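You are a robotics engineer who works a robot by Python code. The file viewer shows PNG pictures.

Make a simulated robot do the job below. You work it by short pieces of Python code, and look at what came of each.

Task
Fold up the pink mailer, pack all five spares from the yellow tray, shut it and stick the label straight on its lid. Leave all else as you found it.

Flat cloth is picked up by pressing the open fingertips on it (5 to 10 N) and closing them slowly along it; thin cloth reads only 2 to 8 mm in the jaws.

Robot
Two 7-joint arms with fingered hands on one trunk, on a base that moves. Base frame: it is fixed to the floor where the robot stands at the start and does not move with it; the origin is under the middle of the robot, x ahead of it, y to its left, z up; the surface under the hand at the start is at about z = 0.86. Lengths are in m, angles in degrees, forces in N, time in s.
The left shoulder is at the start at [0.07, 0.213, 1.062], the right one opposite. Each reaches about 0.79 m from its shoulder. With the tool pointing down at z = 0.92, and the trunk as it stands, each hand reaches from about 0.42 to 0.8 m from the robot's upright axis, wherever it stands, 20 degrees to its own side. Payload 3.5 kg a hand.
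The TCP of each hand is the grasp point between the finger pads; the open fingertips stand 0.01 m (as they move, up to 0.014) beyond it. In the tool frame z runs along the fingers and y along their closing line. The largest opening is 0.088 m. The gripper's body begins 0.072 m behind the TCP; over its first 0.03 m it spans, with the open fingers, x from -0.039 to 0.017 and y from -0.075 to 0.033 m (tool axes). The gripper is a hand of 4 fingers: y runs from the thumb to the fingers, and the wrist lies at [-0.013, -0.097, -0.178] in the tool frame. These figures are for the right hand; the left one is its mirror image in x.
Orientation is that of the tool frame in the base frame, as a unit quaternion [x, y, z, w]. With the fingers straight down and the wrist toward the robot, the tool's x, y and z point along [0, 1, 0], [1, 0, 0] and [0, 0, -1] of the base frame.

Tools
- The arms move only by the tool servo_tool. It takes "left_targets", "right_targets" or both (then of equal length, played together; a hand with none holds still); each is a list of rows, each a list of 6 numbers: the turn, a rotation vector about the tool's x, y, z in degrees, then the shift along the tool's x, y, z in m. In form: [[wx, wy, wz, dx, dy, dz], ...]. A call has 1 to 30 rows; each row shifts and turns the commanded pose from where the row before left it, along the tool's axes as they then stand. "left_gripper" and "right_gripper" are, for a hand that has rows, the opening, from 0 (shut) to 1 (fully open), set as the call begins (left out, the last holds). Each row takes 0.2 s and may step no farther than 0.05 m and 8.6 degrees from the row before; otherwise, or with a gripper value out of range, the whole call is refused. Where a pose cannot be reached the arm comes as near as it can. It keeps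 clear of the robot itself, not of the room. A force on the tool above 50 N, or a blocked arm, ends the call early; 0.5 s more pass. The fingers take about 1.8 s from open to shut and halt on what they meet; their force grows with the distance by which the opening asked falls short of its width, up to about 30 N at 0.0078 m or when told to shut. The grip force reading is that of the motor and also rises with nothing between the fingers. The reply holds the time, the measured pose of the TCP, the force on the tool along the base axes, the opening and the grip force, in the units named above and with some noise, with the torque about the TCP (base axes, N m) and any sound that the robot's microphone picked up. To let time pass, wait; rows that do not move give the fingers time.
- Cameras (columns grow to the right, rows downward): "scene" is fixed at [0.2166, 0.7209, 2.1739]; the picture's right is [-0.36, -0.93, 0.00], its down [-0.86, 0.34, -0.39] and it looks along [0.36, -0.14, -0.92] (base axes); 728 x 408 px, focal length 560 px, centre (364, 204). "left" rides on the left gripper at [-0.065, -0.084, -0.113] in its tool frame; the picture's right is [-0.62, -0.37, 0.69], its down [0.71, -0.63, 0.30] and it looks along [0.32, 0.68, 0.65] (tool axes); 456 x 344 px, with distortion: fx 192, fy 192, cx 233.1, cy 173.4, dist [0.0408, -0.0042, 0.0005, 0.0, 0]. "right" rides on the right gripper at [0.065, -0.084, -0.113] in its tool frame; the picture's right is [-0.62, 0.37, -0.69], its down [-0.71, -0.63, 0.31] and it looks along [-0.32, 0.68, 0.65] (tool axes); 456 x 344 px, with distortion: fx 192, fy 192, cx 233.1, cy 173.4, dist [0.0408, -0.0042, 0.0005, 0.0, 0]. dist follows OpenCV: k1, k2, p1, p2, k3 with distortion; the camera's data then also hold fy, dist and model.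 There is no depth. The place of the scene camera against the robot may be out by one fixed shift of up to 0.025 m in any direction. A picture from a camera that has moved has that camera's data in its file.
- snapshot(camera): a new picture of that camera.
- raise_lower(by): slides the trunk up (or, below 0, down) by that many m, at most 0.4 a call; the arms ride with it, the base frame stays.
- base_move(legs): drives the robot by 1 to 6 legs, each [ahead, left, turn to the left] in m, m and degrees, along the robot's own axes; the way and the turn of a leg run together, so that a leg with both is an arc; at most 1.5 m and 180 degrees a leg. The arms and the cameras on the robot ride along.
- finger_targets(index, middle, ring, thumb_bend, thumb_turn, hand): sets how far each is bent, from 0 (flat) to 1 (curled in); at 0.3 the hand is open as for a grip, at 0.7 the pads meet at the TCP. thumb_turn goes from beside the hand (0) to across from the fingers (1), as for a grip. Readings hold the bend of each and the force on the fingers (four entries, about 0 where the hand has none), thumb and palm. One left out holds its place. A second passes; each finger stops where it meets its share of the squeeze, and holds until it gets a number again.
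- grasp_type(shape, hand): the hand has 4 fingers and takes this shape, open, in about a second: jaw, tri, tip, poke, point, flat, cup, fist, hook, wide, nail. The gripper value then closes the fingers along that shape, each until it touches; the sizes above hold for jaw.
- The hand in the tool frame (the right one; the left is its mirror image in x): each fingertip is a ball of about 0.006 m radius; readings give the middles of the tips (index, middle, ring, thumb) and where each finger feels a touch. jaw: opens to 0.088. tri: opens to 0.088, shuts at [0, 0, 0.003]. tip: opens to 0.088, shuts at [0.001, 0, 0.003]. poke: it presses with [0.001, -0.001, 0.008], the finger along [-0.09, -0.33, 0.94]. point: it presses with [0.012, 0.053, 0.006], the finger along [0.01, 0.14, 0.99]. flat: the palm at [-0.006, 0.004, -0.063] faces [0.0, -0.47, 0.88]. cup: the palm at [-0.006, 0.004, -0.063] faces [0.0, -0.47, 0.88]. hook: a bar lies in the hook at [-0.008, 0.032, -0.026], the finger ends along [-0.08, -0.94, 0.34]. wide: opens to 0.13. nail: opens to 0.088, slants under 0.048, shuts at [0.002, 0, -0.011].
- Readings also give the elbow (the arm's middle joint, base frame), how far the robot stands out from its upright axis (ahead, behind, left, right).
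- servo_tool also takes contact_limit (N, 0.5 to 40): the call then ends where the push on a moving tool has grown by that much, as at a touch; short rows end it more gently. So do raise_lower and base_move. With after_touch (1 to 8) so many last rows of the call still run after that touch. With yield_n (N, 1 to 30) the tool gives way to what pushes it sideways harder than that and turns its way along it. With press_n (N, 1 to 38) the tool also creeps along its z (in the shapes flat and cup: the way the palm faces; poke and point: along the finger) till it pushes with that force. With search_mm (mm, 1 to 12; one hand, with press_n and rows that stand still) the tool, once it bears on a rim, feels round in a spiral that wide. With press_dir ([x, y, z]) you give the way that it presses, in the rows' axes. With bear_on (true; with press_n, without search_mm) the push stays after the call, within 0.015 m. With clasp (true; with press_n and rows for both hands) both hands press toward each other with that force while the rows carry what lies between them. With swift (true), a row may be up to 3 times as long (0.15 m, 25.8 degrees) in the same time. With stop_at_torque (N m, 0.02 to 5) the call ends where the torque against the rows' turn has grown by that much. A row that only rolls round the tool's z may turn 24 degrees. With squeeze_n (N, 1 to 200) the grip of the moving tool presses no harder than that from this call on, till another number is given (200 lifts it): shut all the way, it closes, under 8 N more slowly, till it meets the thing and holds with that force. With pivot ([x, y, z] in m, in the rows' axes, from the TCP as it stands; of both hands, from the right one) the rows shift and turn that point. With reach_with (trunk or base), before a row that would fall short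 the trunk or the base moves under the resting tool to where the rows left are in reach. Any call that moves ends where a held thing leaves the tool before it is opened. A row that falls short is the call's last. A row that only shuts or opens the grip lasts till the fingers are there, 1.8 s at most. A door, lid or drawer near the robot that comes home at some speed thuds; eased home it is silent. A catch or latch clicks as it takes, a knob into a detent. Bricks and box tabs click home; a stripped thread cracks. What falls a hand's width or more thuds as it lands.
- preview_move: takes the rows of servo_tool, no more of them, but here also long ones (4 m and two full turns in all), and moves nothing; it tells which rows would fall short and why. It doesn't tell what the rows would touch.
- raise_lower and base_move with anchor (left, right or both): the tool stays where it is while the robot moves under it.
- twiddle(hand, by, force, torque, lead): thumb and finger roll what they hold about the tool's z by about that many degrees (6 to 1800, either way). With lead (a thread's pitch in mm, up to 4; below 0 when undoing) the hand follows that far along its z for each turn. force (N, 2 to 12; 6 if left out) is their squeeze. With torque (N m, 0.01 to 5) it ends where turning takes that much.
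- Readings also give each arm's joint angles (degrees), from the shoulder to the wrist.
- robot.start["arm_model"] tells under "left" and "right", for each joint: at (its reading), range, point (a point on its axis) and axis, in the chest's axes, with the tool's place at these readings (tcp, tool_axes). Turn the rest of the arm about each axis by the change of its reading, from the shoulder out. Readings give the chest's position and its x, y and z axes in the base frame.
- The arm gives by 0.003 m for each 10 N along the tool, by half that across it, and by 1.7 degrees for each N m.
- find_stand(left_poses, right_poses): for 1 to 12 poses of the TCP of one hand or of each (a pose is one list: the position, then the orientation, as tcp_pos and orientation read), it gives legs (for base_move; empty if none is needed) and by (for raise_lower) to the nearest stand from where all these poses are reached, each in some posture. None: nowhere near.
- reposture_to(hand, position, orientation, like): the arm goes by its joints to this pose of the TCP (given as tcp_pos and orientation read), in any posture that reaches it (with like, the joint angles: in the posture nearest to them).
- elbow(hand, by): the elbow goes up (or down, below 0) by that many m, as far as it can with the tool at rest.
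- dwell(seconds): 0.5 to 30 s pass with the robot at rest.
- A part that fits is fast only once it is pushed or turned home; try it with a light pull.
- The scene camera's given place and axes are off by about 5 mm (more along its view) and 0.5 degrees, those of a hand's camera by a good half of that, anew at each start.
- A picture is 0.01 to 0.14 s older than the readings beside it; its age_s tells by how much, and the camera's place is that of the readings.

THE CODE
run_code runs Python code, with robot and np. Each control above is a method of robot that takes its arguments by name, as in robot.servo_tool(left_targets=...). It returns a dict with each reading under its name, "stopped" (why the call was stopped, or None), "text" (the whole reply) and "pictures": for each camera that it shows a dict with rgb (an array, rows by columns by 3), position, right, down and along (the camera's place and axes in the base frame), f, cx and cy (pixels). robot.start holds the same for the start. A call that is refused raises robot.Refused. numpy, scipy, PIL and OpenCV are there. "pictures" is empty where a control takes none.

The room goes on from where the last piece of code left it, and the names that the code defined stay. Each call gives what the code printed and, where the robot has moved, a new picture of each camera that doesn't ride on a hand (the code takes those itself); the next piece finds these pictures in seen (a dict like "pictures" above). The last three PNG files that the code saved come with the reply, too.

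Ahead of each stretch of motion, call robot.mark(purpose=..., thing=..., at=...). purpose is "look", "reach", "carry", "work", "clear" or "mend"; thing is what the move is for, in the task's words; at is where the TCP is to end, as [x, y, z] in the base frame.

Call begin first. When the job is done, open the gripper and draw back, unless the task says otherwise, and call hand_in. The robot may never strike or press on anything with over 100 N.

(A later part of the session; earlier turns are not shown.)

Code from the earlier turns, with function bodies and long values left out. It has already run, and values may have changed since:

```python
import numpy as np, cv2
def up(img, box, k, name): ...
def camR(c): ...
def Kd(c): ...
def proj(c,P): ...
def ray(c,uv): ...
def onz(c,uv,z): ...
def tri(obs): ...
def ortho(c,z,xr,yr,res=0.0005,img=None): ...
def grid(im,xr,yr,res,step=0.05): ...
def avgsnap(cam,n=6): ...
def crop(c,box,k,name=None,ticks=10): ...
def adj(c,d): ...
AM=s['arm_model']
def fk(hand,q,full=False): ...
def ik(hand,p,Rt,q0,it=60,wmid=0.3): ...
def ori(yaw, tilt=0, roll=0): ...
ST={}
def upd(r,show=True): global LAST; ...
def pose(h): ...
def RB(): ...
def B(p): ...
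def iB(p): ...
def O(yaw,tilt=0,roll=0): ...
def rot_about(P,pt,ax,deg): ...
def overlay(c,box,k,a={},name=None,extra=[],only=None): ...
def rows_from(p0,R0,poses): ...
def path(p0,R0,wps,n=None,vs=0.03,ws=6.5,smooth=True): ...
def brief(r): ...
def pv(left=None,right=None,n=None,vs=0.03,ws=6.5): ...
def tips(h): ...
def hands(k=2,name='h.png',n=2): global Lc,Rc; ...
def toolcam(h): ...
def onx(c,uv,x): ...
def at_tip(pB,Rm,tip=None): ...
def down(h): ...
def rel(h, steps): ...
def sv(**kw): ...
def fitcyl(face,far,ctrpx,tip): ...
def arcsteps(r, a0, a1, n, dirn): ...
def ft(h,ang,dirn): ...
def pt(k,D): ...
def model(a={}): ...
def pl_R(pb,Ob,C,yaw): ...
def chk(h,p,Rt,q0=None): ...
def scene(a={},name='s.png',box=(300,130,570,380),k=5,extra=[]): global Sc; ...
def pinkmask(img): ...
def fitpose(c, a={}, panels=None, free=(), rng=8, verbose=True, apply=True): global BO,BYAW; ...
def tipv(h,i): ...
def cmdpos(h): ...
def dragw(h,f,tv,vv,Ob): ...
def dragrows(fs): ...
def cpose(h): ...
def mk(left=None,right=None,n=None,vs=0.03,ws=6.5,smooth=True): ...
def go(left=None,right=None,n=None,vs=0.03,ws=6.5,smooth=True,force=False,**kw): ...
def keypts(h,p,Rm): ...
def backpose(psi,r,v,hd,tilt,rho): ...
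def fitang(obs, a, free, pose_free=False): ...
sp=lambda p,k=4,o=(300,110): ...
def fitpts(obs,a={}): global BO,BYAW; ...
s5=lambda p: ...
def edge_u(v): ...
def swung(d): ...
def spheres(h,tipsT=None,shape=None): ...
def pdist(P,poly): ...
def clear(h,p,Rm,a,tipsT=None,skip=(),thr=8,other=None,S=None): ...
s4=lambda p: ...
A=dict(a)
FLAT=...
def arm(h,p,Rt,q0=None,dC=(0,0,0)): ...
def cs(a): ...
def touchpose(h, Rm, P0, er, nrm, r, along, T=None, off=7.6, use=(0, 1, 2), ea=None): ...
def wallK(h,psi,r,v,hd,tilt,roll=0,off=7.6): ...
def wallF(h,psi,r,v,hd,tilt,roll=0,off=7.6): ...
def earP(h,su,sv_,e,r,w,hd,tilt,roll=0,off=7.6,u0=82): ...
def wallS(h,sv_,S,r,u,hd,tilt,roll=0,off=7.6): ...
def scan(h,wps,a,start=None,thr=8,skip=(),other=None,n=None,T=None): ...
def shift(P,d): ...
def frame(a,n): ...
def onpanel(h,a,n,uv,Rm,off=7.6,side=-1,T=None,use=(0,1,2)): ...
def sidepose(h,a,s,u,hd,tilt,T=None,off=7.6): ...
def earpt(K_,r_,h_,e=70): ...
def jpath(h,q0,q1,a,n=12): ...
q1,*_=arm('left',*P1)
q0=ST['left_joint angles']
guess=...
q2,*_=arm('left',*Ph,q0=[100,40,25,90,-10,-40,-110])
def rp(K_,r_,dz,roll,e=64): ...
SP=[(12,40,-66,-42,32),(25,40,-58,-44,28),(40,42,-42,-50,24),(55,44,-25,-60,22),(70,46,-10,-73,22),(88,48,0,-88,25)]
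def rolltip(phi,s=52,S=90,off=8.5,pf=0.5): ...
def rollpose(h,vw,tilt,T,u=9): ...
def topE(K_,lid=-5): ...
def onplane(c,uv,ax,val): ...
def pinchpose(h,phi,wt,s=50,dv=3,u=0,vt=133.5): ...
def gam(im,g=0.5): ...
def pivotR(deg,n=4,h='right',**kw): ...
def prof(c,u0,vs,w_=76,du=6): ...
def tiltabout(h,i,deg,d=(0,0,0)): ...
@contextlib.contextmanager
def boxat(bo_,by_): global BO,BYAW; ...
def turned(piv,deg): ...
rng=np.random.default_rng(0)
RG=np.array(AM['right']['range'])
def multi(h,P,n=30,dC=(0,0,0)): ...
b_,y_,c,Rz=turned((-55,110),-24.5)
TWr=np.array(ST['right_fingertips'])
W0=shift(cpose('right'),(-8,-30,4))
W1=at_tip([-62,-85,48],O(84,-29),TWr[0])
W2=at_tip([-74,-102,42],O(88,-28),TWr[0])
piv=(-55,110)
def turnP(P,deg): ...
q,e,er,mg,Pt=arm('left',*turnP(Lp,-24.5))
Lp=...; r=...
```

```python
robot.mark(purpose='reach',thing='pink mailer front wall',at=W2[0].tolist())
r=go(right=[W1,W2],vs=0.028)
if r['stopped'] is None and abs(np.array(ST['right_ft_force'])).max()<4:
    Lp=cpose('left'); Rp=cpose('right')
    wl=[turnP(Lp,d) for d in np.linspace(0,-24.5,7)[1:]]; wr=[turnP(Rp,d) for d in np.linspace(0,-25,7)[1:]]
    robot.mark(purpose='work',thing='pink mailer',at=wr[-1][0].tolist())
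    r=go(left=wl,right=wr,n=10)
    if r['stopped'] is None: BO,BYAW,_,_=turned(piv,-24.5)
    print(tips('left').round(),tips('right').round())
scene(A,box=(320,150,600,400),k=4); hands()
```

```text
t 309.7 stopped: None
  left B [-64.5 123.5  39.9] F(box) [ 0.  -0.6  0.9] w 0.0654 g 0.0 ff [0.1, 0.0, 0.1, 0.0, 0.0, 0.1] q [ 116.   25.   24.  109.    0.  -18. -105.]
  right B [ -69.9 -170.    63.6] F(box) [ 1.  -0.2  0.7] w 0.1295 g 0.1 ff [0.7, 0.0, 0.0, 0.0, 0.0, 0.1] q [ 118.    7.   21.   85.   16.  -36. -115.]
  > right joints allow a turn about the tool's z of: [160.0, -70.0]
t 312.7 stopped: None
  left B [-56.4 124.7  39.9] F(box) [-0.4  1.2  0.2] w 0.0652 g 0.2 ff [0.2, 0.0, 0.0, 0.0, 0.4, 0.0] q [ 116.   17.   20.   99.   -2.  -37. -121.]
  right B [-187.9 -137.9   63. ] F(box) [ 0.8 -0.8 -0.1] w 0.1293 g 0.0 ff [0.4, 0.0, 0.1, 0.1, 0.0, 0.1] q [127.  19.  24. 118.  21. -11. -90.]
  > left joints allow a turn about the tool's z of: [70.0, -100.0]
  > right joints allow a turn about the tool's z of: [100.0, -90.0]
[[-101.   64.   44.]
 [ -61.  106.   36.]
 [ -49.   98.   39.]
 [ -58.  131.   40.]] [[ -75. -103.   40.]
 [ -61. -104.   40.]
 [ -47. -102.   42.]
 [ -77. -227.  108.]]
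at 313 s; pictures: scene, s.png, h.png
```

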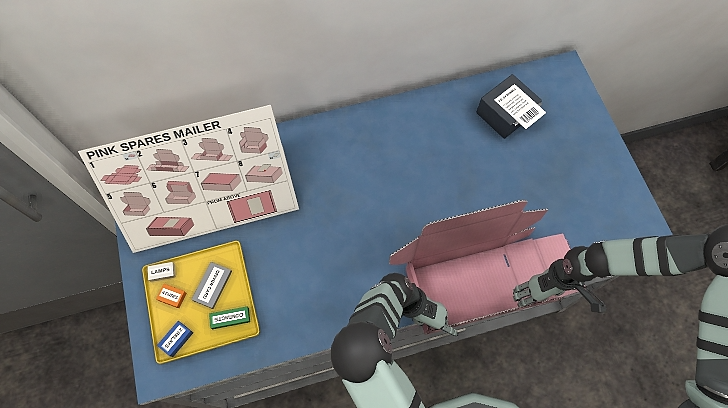

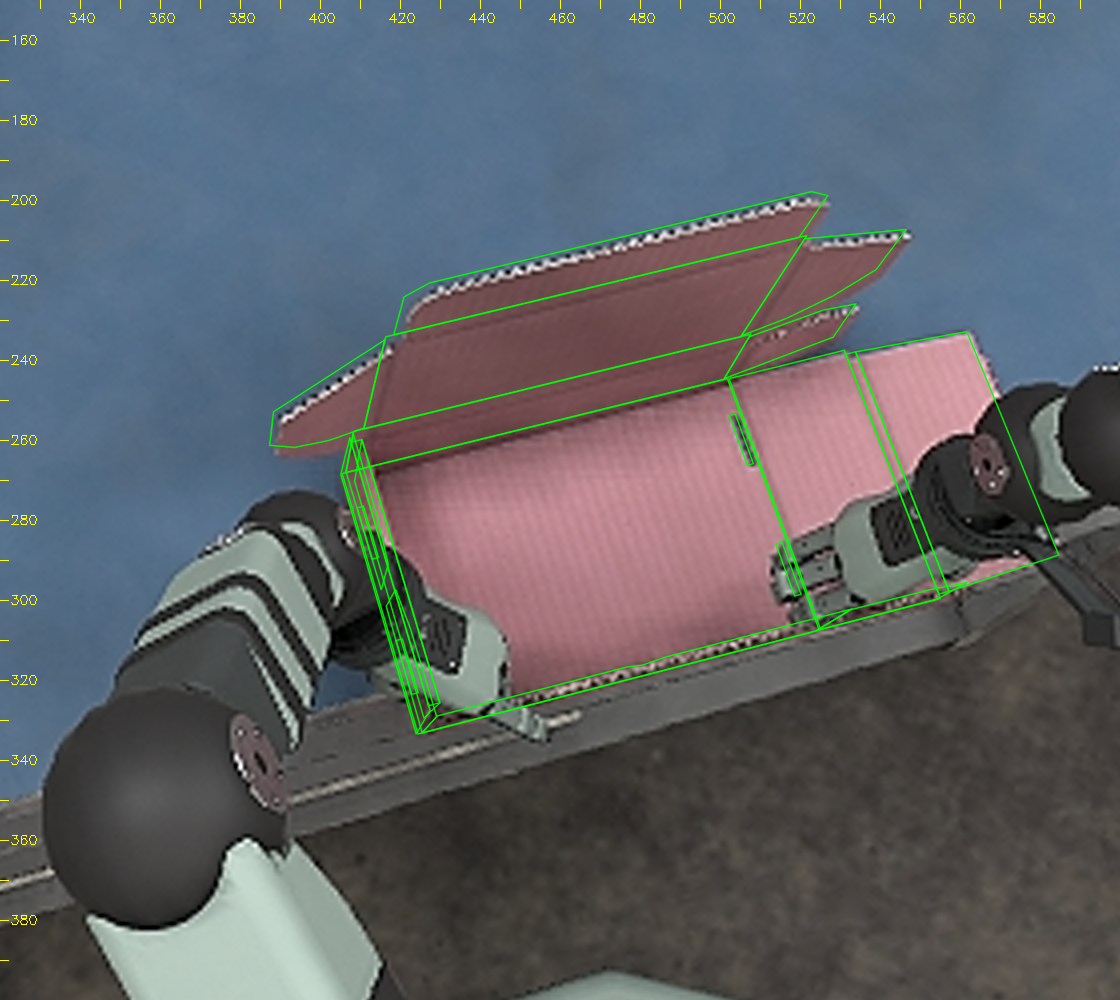

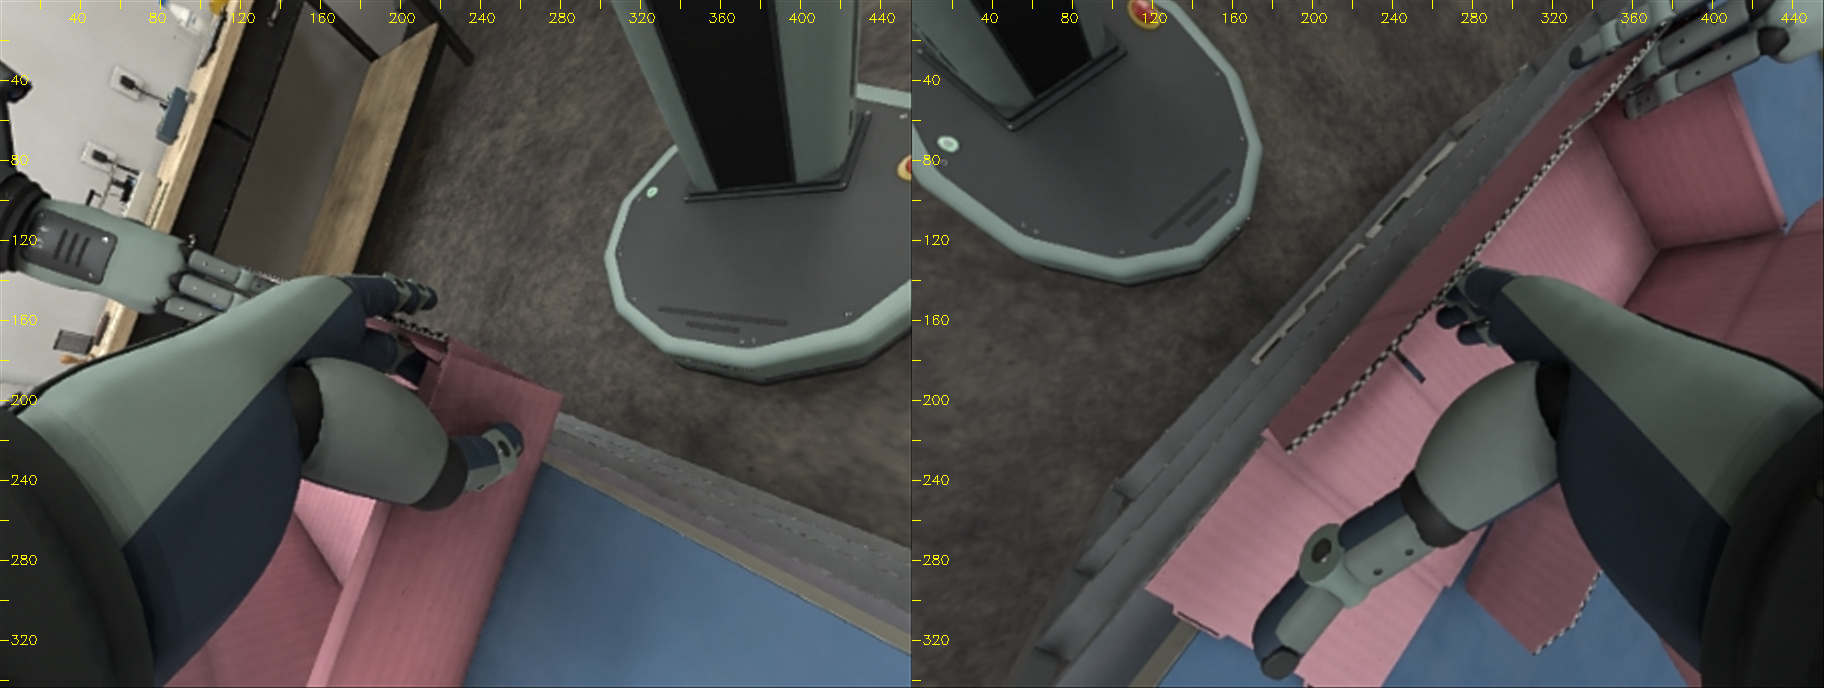

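```python
Rc=avgsnap('right',4); overlay(Rc,(90,0,456,344),4,A,name='r.png',extra=[B([edge_u(v),v,-2.5]) for v in (-290,-300,-310,-320)])
print(BO,BYAW)
```

```text
[0.419  0.3637 0.863 ] -7.504885769236207
at 313 s; pictures: r.png
```

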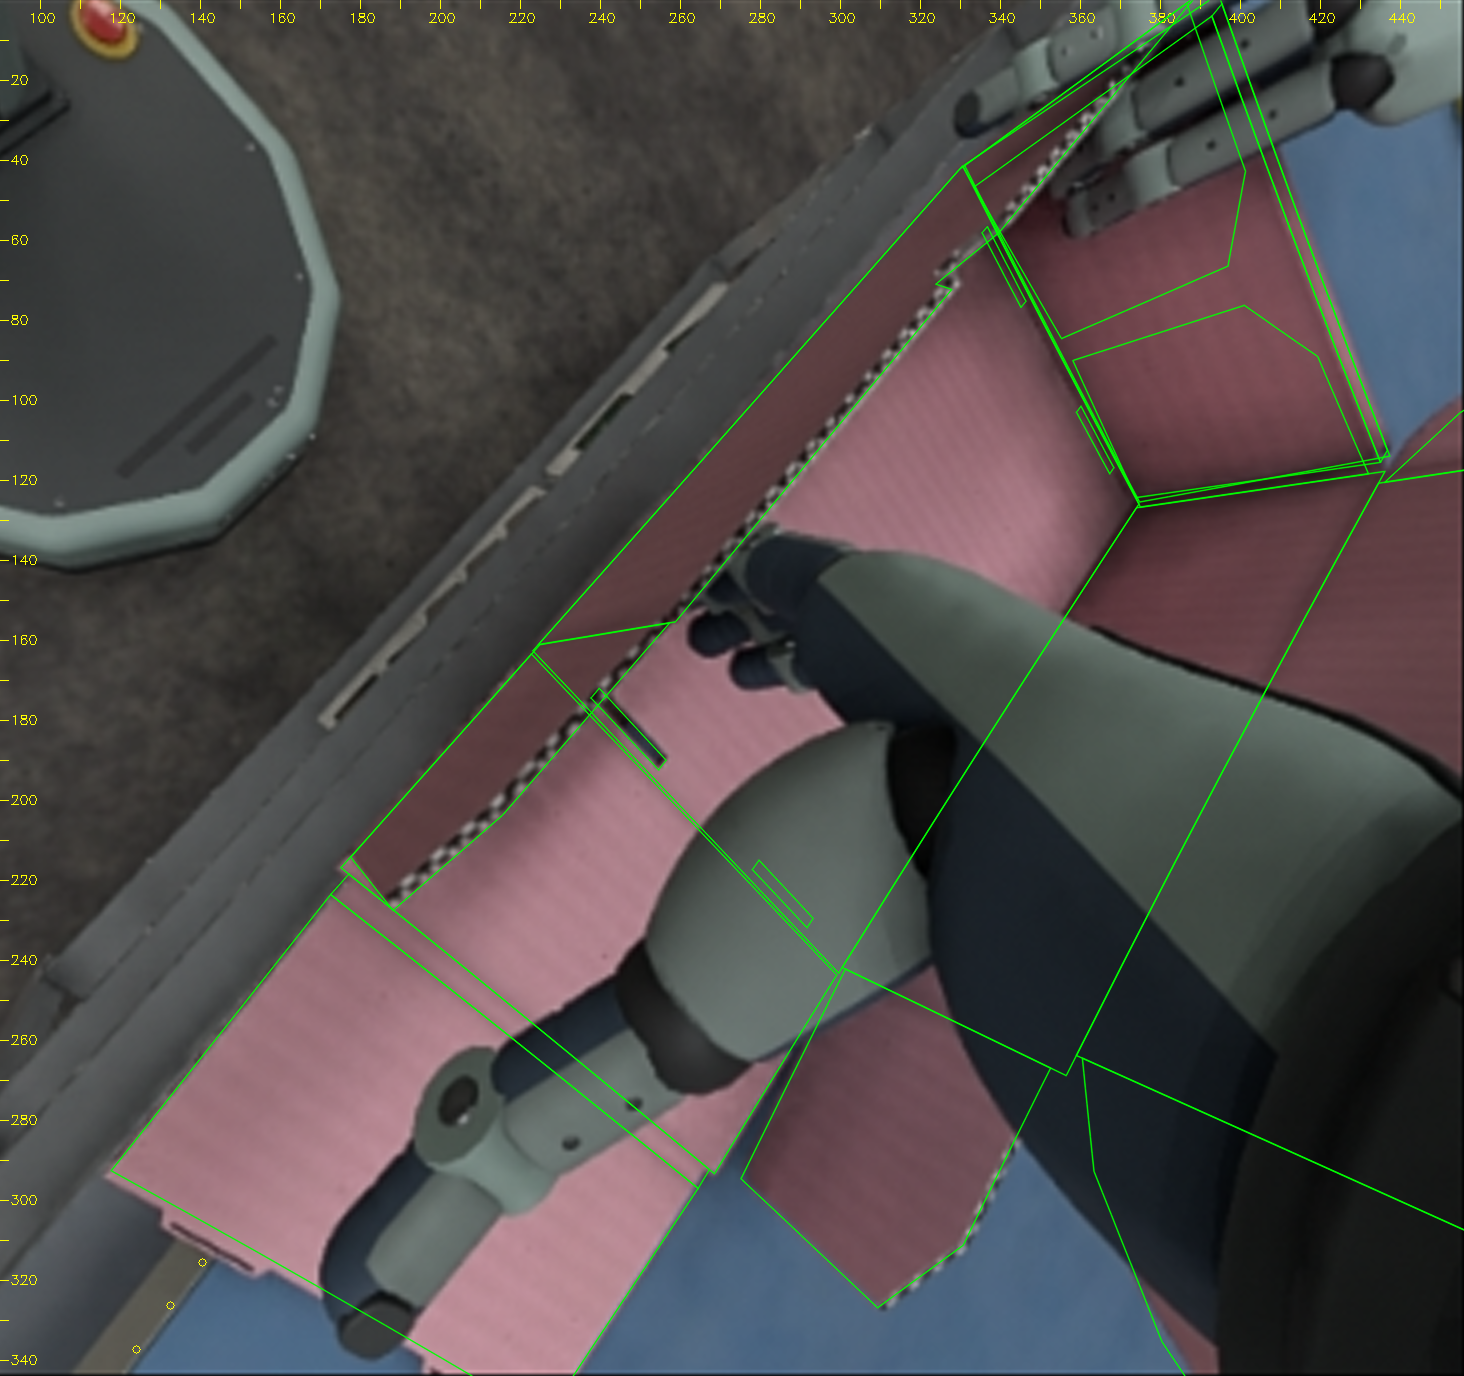

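```python
DU=1.0
A.update(eKR=-7,eFR=0)
TC={'right':np.array([[0.005,0.006,0.003],[-0.009,0.006,0.003],[-0.023,0.006,0],[0,-0.007,0.003]])}; TC['left']=TC['right']*[-1,1,1]
L1=shift(cpose('left'),(0,0,48)); LH=at_tip([8,5,8],O(-90,6),[0,0,0.003]); L2=at_tip([-25,70,92],O(-105,2),[0,0,0.003]); L3=at_tip([2,15,45],O(-92,5),[0,0,0.003])
print('L'); scan('left',[L1],A,thr=4); scan('left',[L2,L3,LH],A,start=L1,thr=6,T=TC['left'])
print(arm('left',*LH)[0].round(),arm('left',*LH)[4][[3,5]].round())
EK=[(-7,58,30,90,-20),(20,57,30,92,-20),(50,55,30,90,-20),(80,52,30,84,-22),(110,52,30,74,-24),(140,52,30,62,-24),(166,52,30,52,-24)]
WK=[earP('right',1,-1,*e) for e in EK]
Ra=at_tip([-20,-165,40],O(90,-24),TWr[1]); Rb=at_tip([55,-218,34],O(90,-20),TWr[1]); Rc_=at_tip([100,-214,32],O(90,-20),TWr[1]); Rd=shift(WK[0],(6,-4,0))
print('R'); scan('right',[Ra,Rb,Rc_,Rd],A,thr=7)
q=None
for e,P in zip(EK,WK):
    q,e_,er,mg,Pt=arm('right',*P,q0=q); print(e,q.round(),round(e_*1e3),round(mg),clear('right',*P,dict(A,eKR=e[0]),thr=10,other=('left',)+LH))
```

```text
L
   l 0 {'eFL:th': 2, 'SL:th': -1, 'pL:th': 2}
   l 1 {'eFL:th': 3, 'SL:th': -1, 'pL:th': 0}
   l 0 {'pL:th': 4, 'IL:th': 4}
   l 9 {'base:f0': 2, 'base:f1': 2, 'base:f2': 5, 'base:th': 0, 'bench:f0': 5, 'bench:f1': 5, 'bench:th': 3}
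[ 98.  13.  36.  82.  -5. -24. -95.] [[-124.  269.  387.]
 [  21.  120.  178.]]
R
   r 9 {'eKR:f2': 7}
   r 10 {'eKR:f1': 2}
   r 11 {'eKR:f0': -5}
   r 12 {'eKR:f0': 4}
(-7, 58, 30, 90, -20) [ 107.   18.   15.   63.    5.  -47. -104.] 0 41 {'eKR:f0': -1}
(20, 57, 30, 92, -20) [ 112.   18.   10.   73.   -1.  -42. -102.] 0 41 {'eKR:f0': 0, 'eKR:f1': 10}
(50, 55, 30, 90, -20) [116.  17.   8.  83.  -2. -35. -98.] 0 40 {'eKR:f0': 0, 'eKR:f1': 3}
(80, 52, 30, 84, -22) [119.  16.  11.  92.   2. -28. -92.] 0 39 {'eKR:f0': 0, 'eKR:f1': -3, 'eKR:f2': 4}
(110, 52, 30, 74, -24) [121.  16.  18. 100.  12. -19. -81.] 0 39 {'eKR:f0': 4, 'eKR:f1': -5, 'eKR:f2': -2}
(140, 52, 30, 62, -24) [118.  16.  27. 102.  21. -13. -68.] 0 39 {'eKR:f1': 0, 'eKR:f2': -2, 'hand:f0/f0': 10}
(166, 52, 30, 52, -24) [115.  16.  35.  98.  28. -11. -59.] 0 39 {'eKR:f1': 4, 'eKR:f2': -2, 'hand:f0/f2': 19}
at 313 s; pictures: scene
```

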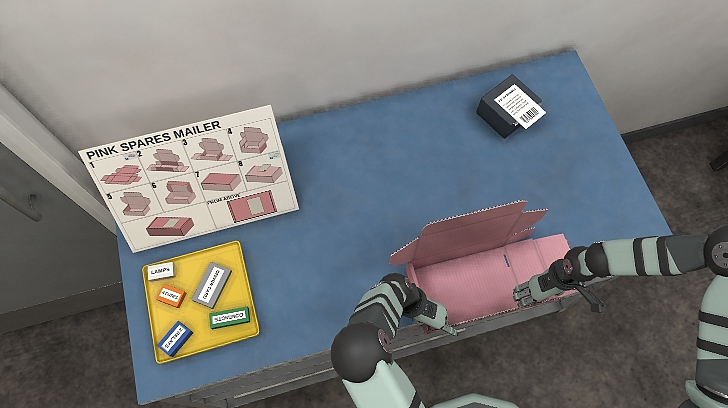

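```python
L1=shift(cpose('left'),(0,4,48)); LH=at_tip([8,22,8],O(-90,6),[0,0,0.003]); L2=at_tip([-25,72,92],O(-105,2),[0,0,0.003]); L3=at_tip([2,28,45],O(-92,5),[0,0,0.003])
print('L'); scan('left',[L1],A,thr=4); scan('left',[L2,L3,LH],A,start=L1,thr=6,T=TC['left'])
EK=[(-7,58,28,90,-12),(20,57,28,92,-12),(50,55,28,90,-11),(80,52,28,84,-10),(110,52,28,74,-10),(140,52,28,62,-12),(166,52,28,52,-14)]
WK=[earP('right',1,-1,*e) for e in EK]
Ra=at_tip([-25,-170,38],O(90,-20),TWr[1]); Rb=at_tip([50,-224,32],O(90,-14),TWr[1]); Rc_=at_tip([112,-222,30],O(90,-12),TWr[1]); Rd=shift(WK[0],(7,-6,0))
print('R'); scan('right',[Ra,Rb,Rc_,Rd],A,thr=7)
q=None
for e,P in zip(EK,WK):
    q,e_,er,mg,Pt=arm('right',*P,q0=q); print(e,q.round(),round(e_*1e3),round(mg),clear('right',*P,dict(A,eKR=e[0]),thr=10,other=('left',)+LH))
EF=[(0,58,28,88,-12),(25,57,28,86,-12),(55,55,28,88,-11),(85,52,28,92,-10),(115,52,28,98,-10),(142,52,28,104,-12),(166,52,28,108,-14)]
WF=[earP('right',-1,-1,*e) for e in EF]
for e,P in zip(EF,WF):
    q,e_,er,mg,Pt=arm('right',*P,q0=q); print(e,q.round(),round(e_*1e3),round(mg),clear('right',*P,dict(A,eKR=85,eFR=e[0]),thr=10,other=('left',)+LH))
```

```text
L
   l 0 {'eFL:th': 3, 'SL:th': 0, 'pL:th': 3}
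   l 1 {'SL:th': 2, 'pL:th': 3, 'IL:f1': 3}
   l 2 {'pL:f1': 4, 'IL:f1': 4}
   l 0 {'SL:th': 6, 'pL:th': 4, 'IL:th': 4}
   l 8 {'base:f0': 2, 'base:f1': 2, 'base:f2': 5, 'base:th': 0, 'bench:f0': 5, 'bench:f1': 5, 'bench:th': 3}
R
   r 12 {'eKR:f0': 4}
   r 13 {'eKR:f0': 5}
(-7, 58, 28, 90, -12) [ 103.   23.   18.   59.   -2.  -50. -104.] 0 46 {'eKR:f0': -2}
(20, 57, 28, 92, -12) [ 107.   23.   11.   68.   -9.  -46. -101.] 0 46 {'eKR:f0': 1}
(50, 55, 28, 90, -11) [112.  23.   7.  79. -13. -38. -98.] 0 46 {'eKR:f0': 1, 'eKR:f1': 5}
(80, 52, 28, 84, -10) [115.  22.   7.  90. -13. -28. -93.] 0 45 {'eKR:f0': 1, 'eKR:f1': 0, 'eKR:f2': 7}
(110, 52, 28, 74, -10) [118.  22.  10. 101.  -8. -15. -85.] 0 43 {'eKR:f0': 4, 'eKR:f1': -1, 'eKR:f2': 1}
(140, 52, 28, 62, -12) [118.  20.  17. 106.   1.  -5. -71.] 0 38 {'eKR:f1': 3, 'eKR:f2': 0, 'hand:f0/f0': 24}
(166, 52, 28, 52, -14) [116.  19.  26. 104.  12.  -1. -60.] 0 40 {'eKR:f1': 6, 'eKR:f2': 0, 'hand:f0/f0': 28}
(0, 58, 28, 88, -12) [ 129.   34.   -3.  121.   -5.  -13. -113.] 0 23 {'eFR:f2': -4}
(25, 57, 28, 86, -12) [ 127.   30.   -3.  117.   -9.  -14. -108.] 0 27 {'eFR:f1': 9, 'eFR:f2': -2}
(55, 55, 28, 88, -11) [ 124.   26.   -2.  111.  -13.  -18. -105.] 0 33 {'eFR:f1': 4, 'eFR:f2': -1}
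(85, 52, 28, 92, -10) [ 121.   21.    1.  105.  -16.  -22. -102.] 0 39 {'eFR:f0': 5, 'eFR:f1': -1, 'eFR:f2': 0}
(115, 52, 28, 98, -10) [ 118.   16.    4.   99.  -17.  -26. -101.] 0 39 {'eFR:f0': 1, 'eFR:f1': 1, 'eFR:f2': 8}
(142, 52, 28, 104, -12) [ 118.   11.    6.   98.  -14.  -27. -103.] 0 34 {'eFR:f0': 2, 'eFR:f1': 7, 'hand:f2/f0': 26}
(166, 52, 28, 108, -14) [ 120.    9.    9.  102.  -10.  -26. -105.] 0 32 {'eFR:f0': 2, 'hand:f2/f0': 29}
at 313 s; pictures: scene
```

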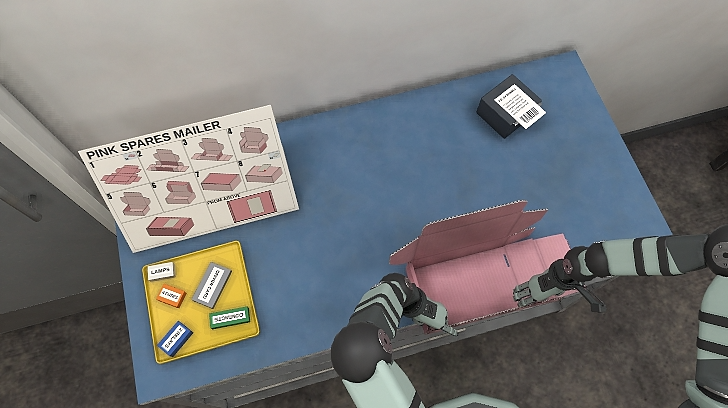

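```python
robot.mark(purpose='reach',thing='pink mailer floor',at=LH[0].tolist())
r=go(left=[L1],right=[Ra],n=4,smooth=False)
if r['stopped'] is None:
    LHa=shift(LH,(0,0,2))
    r=go(left=[L2,L3,LHa],right=[Rb,Rc_,Rd],n=10,left_gripper=0.0)
    print(tips('left').round(),tips('right').round())
    if r['stopped'] is None:
        robot.mark(purpose='work',thing='pink mailer floor',at=LH[0].tolist())
        r=sv(left_targets=[[0]*6]*3,press_n=15,bear_on=True)
        print(tips('left').round())
scene(A,box=(380,180,620,360),k=5); hands()
```

```text
t 314.6 stopped: None
  left B [-63.7 127.3  87.7] F(box) [-0.1 -0.3 -0.4] w 0.0654 g 0.0 ff [0.1, 0.0, 0.0, 0.1, 0.0, 0.0] q [ 124.   18.   20.  103.   -2.  -40. -119.]
  right B [ -33.9 -238.8   51. ] F(box) [0.4 0.2 0.6] w 0.1296 g 0.1 ff [0.0, 0.0, 0.0, 0.0, 0.0, 0.0] q [ 125.   30.   14.  107.   13.  -22. -109.]
  > left joints allow a turn about the tool's z of: [70.0, -100.0]
  > right joints allow a turn about the tool's z of: [300.0, -100.0]
t 317.8 stopped: None
  left B [ 8.7 22.5 12.5] F(box) [ 0.5  0.3 -1. ] w 0.0003 g 0.1 ff [0.0, 0.1, 0.0, 0.0, 0.1, 0.0] q [ 99.  16.  36.  84.  -5. -24. -97.]
  right B [ 108.9 -256.9   30.9] F(box) [-0.1 -0.2 -0.6] w 0.1296 g 0.0 ff [0.0, 0.1, 0.1, 0.1, 0.0, 0.0] q [ 101.   25.   22.   57.    3.  -52. -108.]
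  > left joints allow a turn about the tool's z of: [140.0, -170.0]
  > right joints allow a turn about the tool's z of: [170.0, -30.0]
[[ 4. 14. 10.]
 [19. 21. 10.]
 [33. 19. 12.]
 [ 8. 26.  9.]] [[ 104. -185.   28.]
 [ 118. -185.   27.]
 [ 132. -184.   30.]
 [ 109. -324.   59.]]
t 318.9 stopped: None
  left B [ 9.1 17.5  7.2] F(box) [ 0.1 -3.2  9. ] w 0.0003 g 29.9 ff [10.5, 0.0, 0.1, 0.0, 0.1, 0.0] q [ 97.  15.  36.  82.  -6. -25. -97.]
  right B [ 108.6 -257.6   30. ] F(box) [ 0.7  0.2 -0.3] w 0.1296 g 0.1 ff [0.0, 0.0, 0.0, 0.0, 0.0, 0.1] q [ 101.   24.   22.   56.    3.  -52. -108.]
  > left joints allow a turn about the tool's z of: [130.0, -160.0]
[[ 4. 19.  7.]
 [18. 24.  9.]
 [33. 15.  7.]
 [10.  2. 15.]]
at 319 s; pictures: scene, s.png, h.png
```

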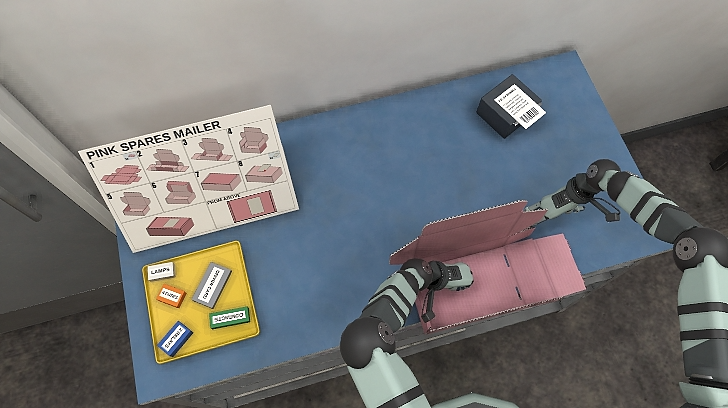

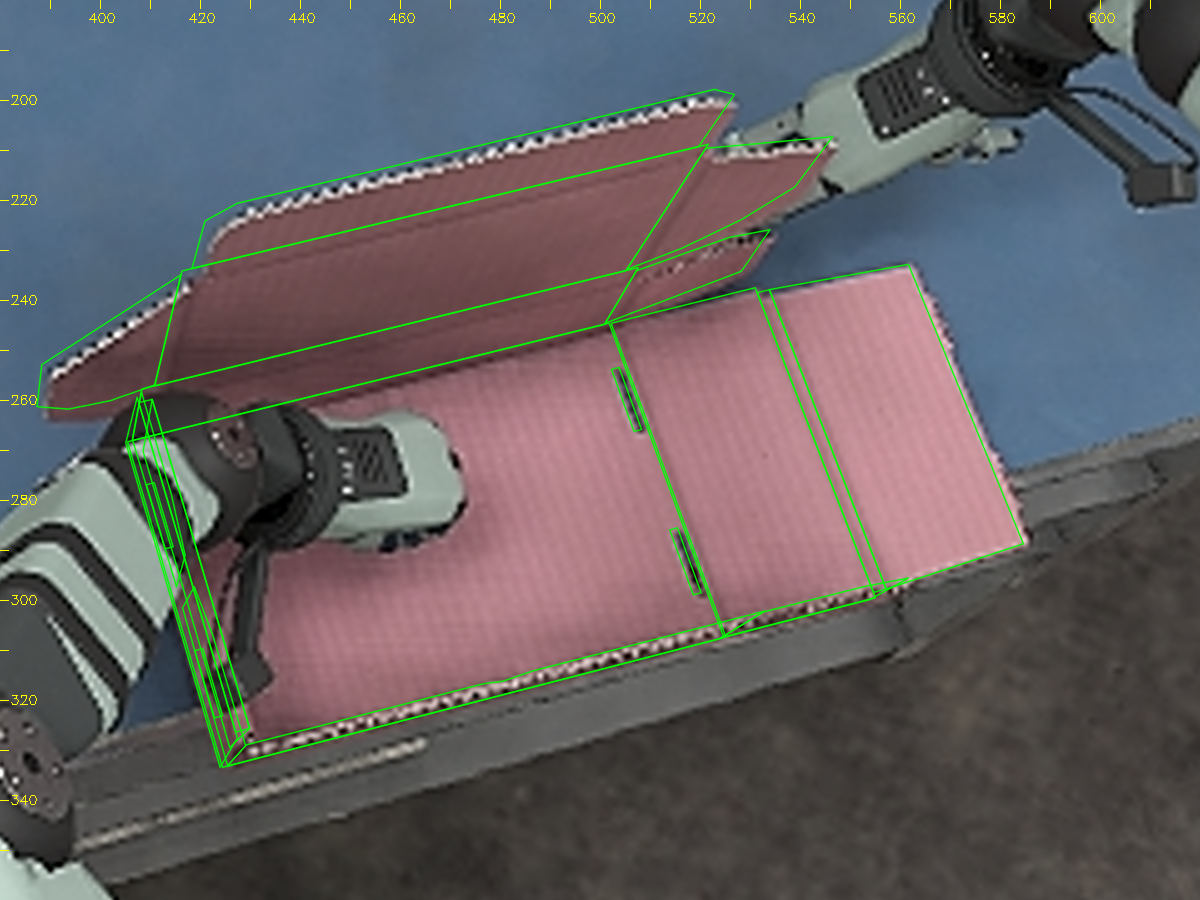

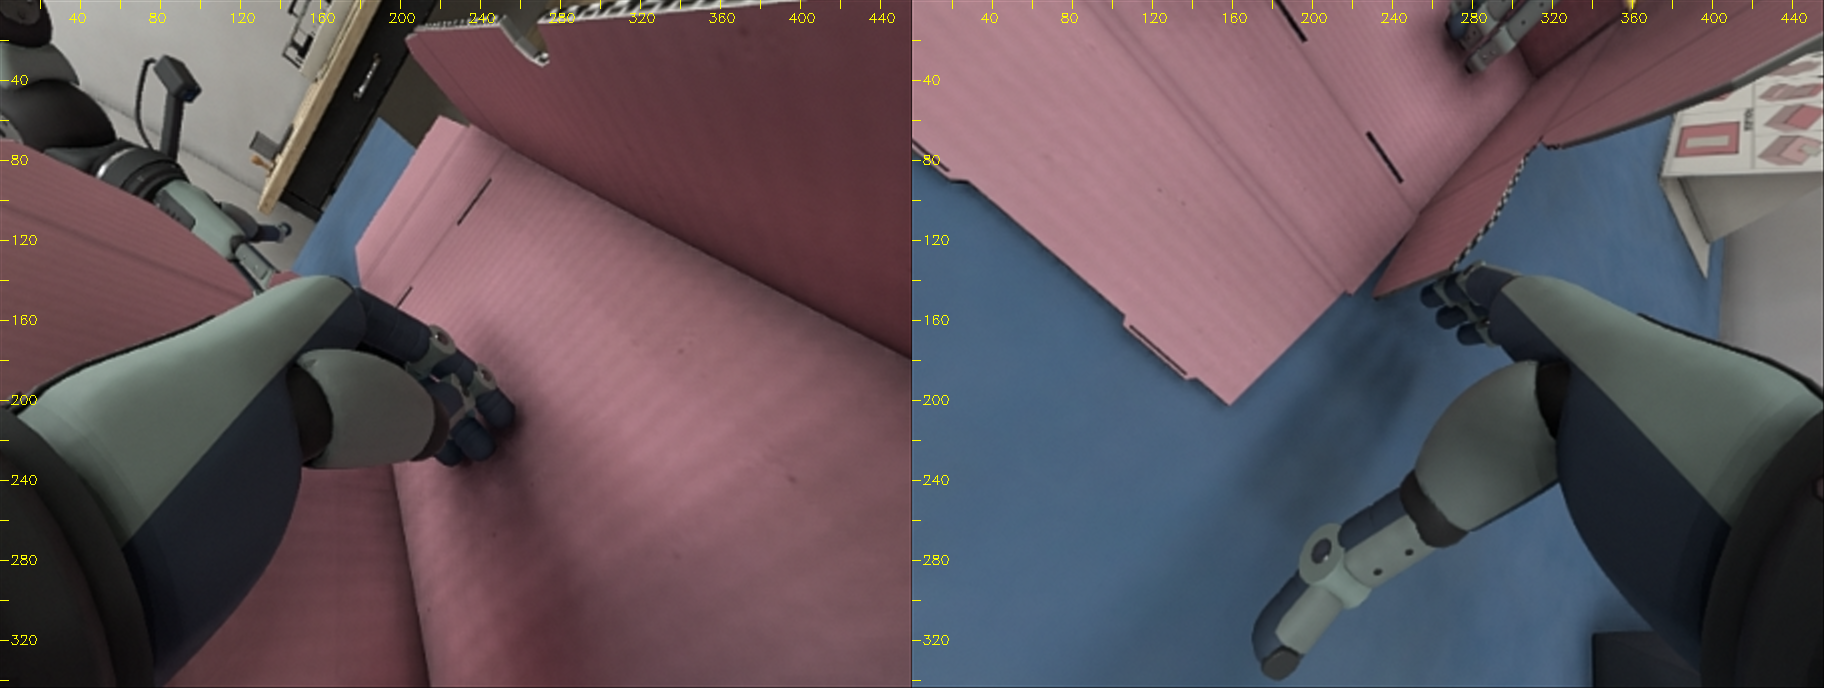

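```python
robot.mark(purpose='work',thing='pink mailer back right ear',at=WK[-1][0].tolist())
r=go(right=WK[:6],vs=0.018,ws=5)
print(tips('right').round(),tips('left').round())
scene(dict(A,eKR=140),box=(380,180,620,360),k=5); hands()
```

```text
t 322.6 stopped: None
  left B [ 9.  16.6  7.2] F(box) [-2.9 -3.3 14.3] w 0.0003 g 30.4 ff [14.8, 0.0, 2.1, 0.1, 0.1, 0.0] q [ 97.  15.  36.  82.  -6. -25. -97.]
  right B [  -9.6 -143.1   29.5] F(box) [-1.  -0.2 -0.5] w 0.1288 g 0.0 ff [0.1, 0.0, 0.9, 0.0, 0.0, 0.0] q [114.  29.  30. 106.  15.  -3. -78.]
  > right joints allow a turn about the tool's z of: [150.0, -150.0]
[[  21.  -77.   27.]
 [  34.  -82.   26.]
 [  46.  -89.   30.]
 [ -42. -202.   57.]] [[ 3. 18.  9.]
 [18. 22.  7.]
 [33. 14.  8.]
 [ 9.  0. 15.]]
at 323 s; pictures: scene, s.png, h.png
```

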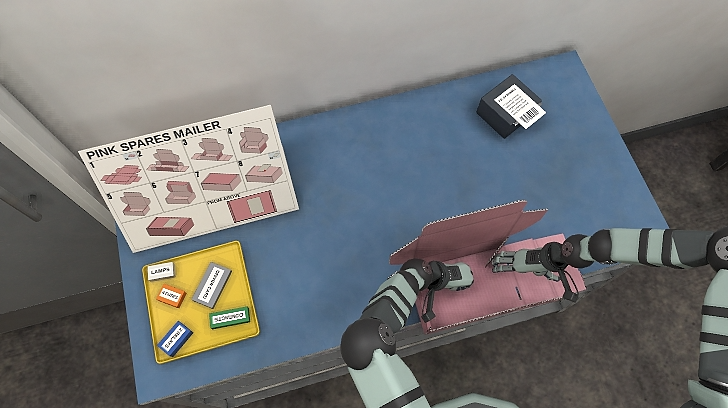

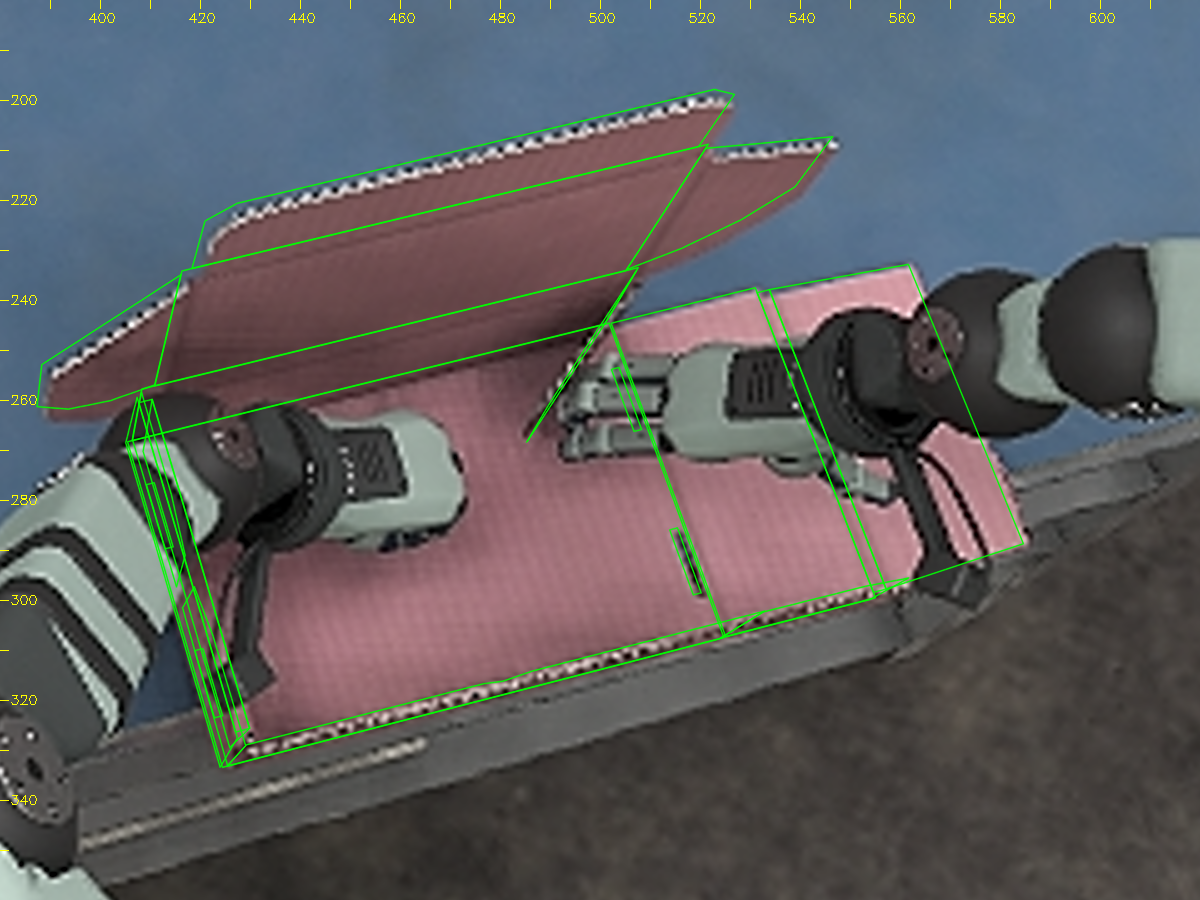

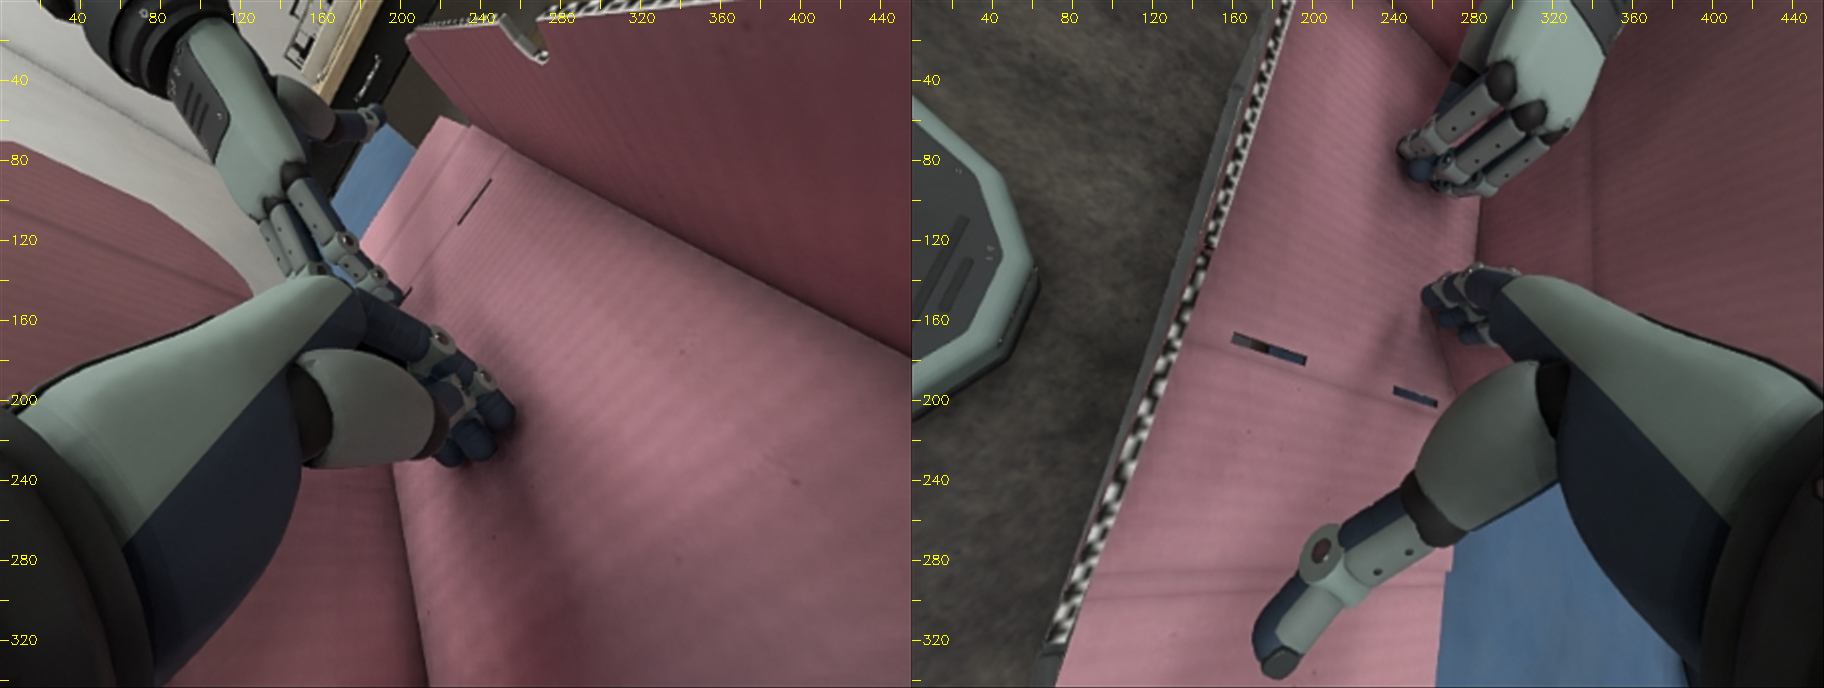

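```python
W=[earP('right',1,-1,156,52,28,56,-13),earP('right',1,-1,172,52,28,52,-14)]
print(clear('right',*W[-1],dict(A,eKR=172),thr=10,other=('left',)+pose('left')))
robot.mark(purpose='work',thing='pink mailer back right ear',at=W[-1][0].tolist())
r=go(right=W,n=5,smooth=False,contact_limit=4)
print(tips('right').round(),tips('left').round())
scene(dict(A,eKR=172),box=(380,180,620,360),k=5)
```

```text
{'K:f2': 7, 'eKR:f1': 7, 'eKR:f2': 0}
t 324.3 stopped: None
  left B [ 9.  16.7  7.2] F(box) [-2.6 -4.  14.8] w 0.0003 g 29.9 ff [14.6, 0.1, 1.9, 0.0, 0.0, 0.0] q [ 97.  15.  36.  82.  -6. -25. -97.]
  right B [   3.8 -114.9   30.1] F(box) [-3.  -0.6  0.9] w 0.1289 g 0.1 ff [0.0, 0.0, 2.7, 0.0, 0.0, 0.0] q [112.  24.  35. 102.  21.  -1. -65.]
  > right joints allow a turn about the tool's z of: [120.0, -200.0]
[[  44.  -55.   25.]
 [  56.  -62.   24.]
 [  65.  -72.   26.]
 [ -37. -167.   60.]] [[ 3. 18.  9.]
 [18. 22.  7.]
 [33. 14.  8.]
 [ 9.  0. 15.]]
at 324 s; pictures: scene, s.png
```

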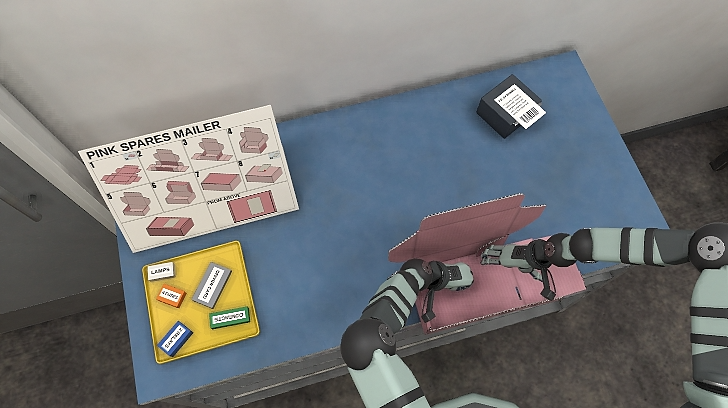

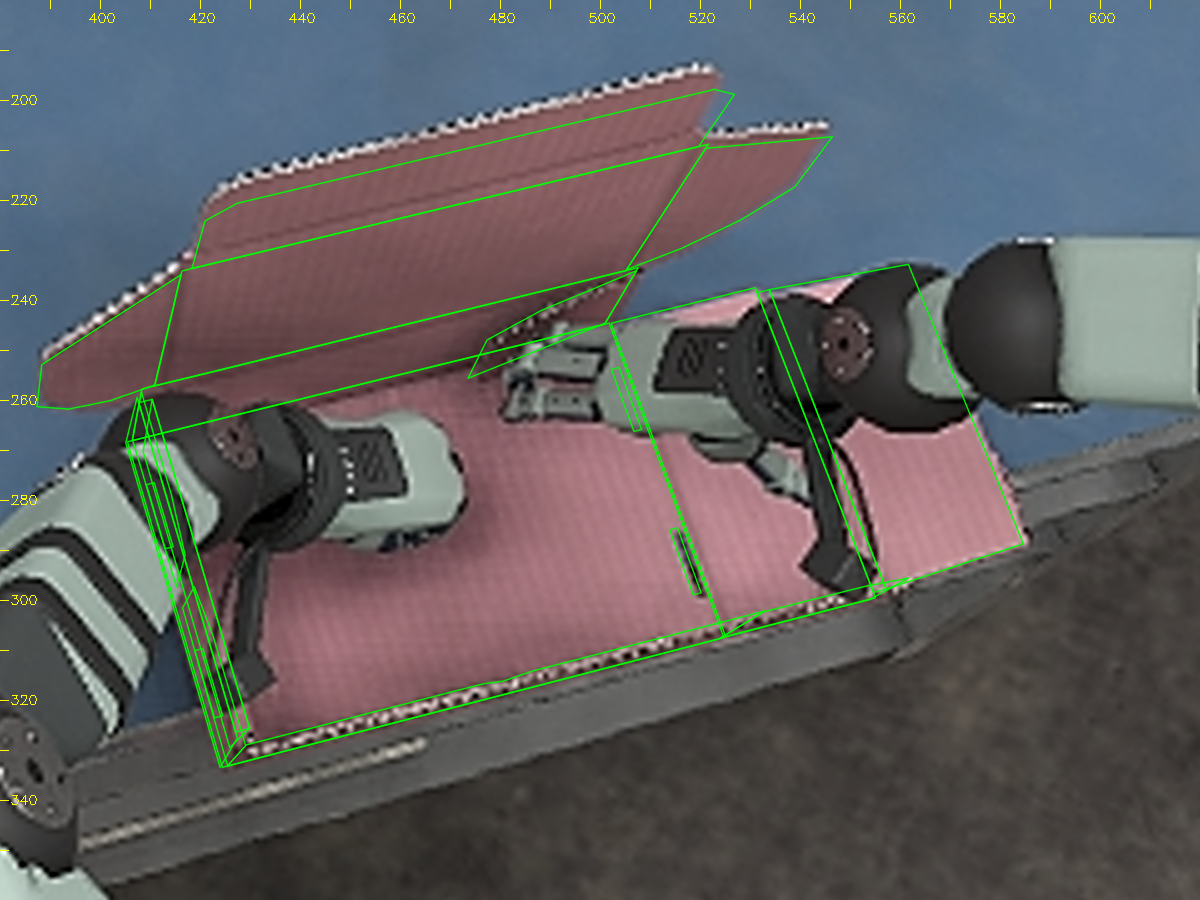

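```python
WF=[earP('right',-1,-1,*e,T) if False else earP('right',-1,-1,*e) for e in EF]
Ra=earP('right',1,-1,135,52,28,64,-12); Rb=earP('right',1,-1,95,60,30,78,-11); Rc_=at_tip([-10,-190,32],O(86,-12),TWr[1]); Rd=at_tip([-65,-224,31],O(88,-12),TWr[1]); Re=at_tip([-112,-218,29],O(88,-12),TWr[1]); Rf=shift(WF[0],(-8,-5,0))
scan('right',[Rc_,Rd,Re,Rf],dict(A,eKR=80),start=Rb,thr=7)
robot.mark(purpose='reach',thing='pink mailer front right ear',at=Rf[0].tolist())
r=go(right=[Ra,Rb,Rc_,Rd,Re,Rf],vs=0.026)
print(tips('right').round())
scene(dict(A,eKR=85),box=(380,180,620,360),k=5); hands()
```

```text
r 0 {'eKR:f0': 0, 'eKR:f1': -2}
   r 10 {'eFR:f2': 3}
t 327.7 stopped: None
  left B [ 9.  16.6  7.3] F(box) [-0.4 -2.7 15.1] w 0.0003 g 29.9 ff [15.9, 0.0, 1.4, 0.0, 0.0, 0.0] q [ 97.  15.  36.  82.  -6. -25. -97.]
  right B [-122.5 -255.2   30.4] F(box) [-0.1 -0.4  0.3] w 0.1289 g 0.1 ff [0.0, 0.1, 0.0, 0.0, 0.1, 0.0] q [ 129.   47.    7.  122.   12.  -11. -118.]
  > right joints allow a turn about the tool's z of: [70.0, -100.0]
[[-124. -183.   28.]
 [-110. -182.   26.]
 [ -95. -183.   30.]
 [-125. -323.   58.]]
at 328 s; pictures: scene, s.png, h.png
```

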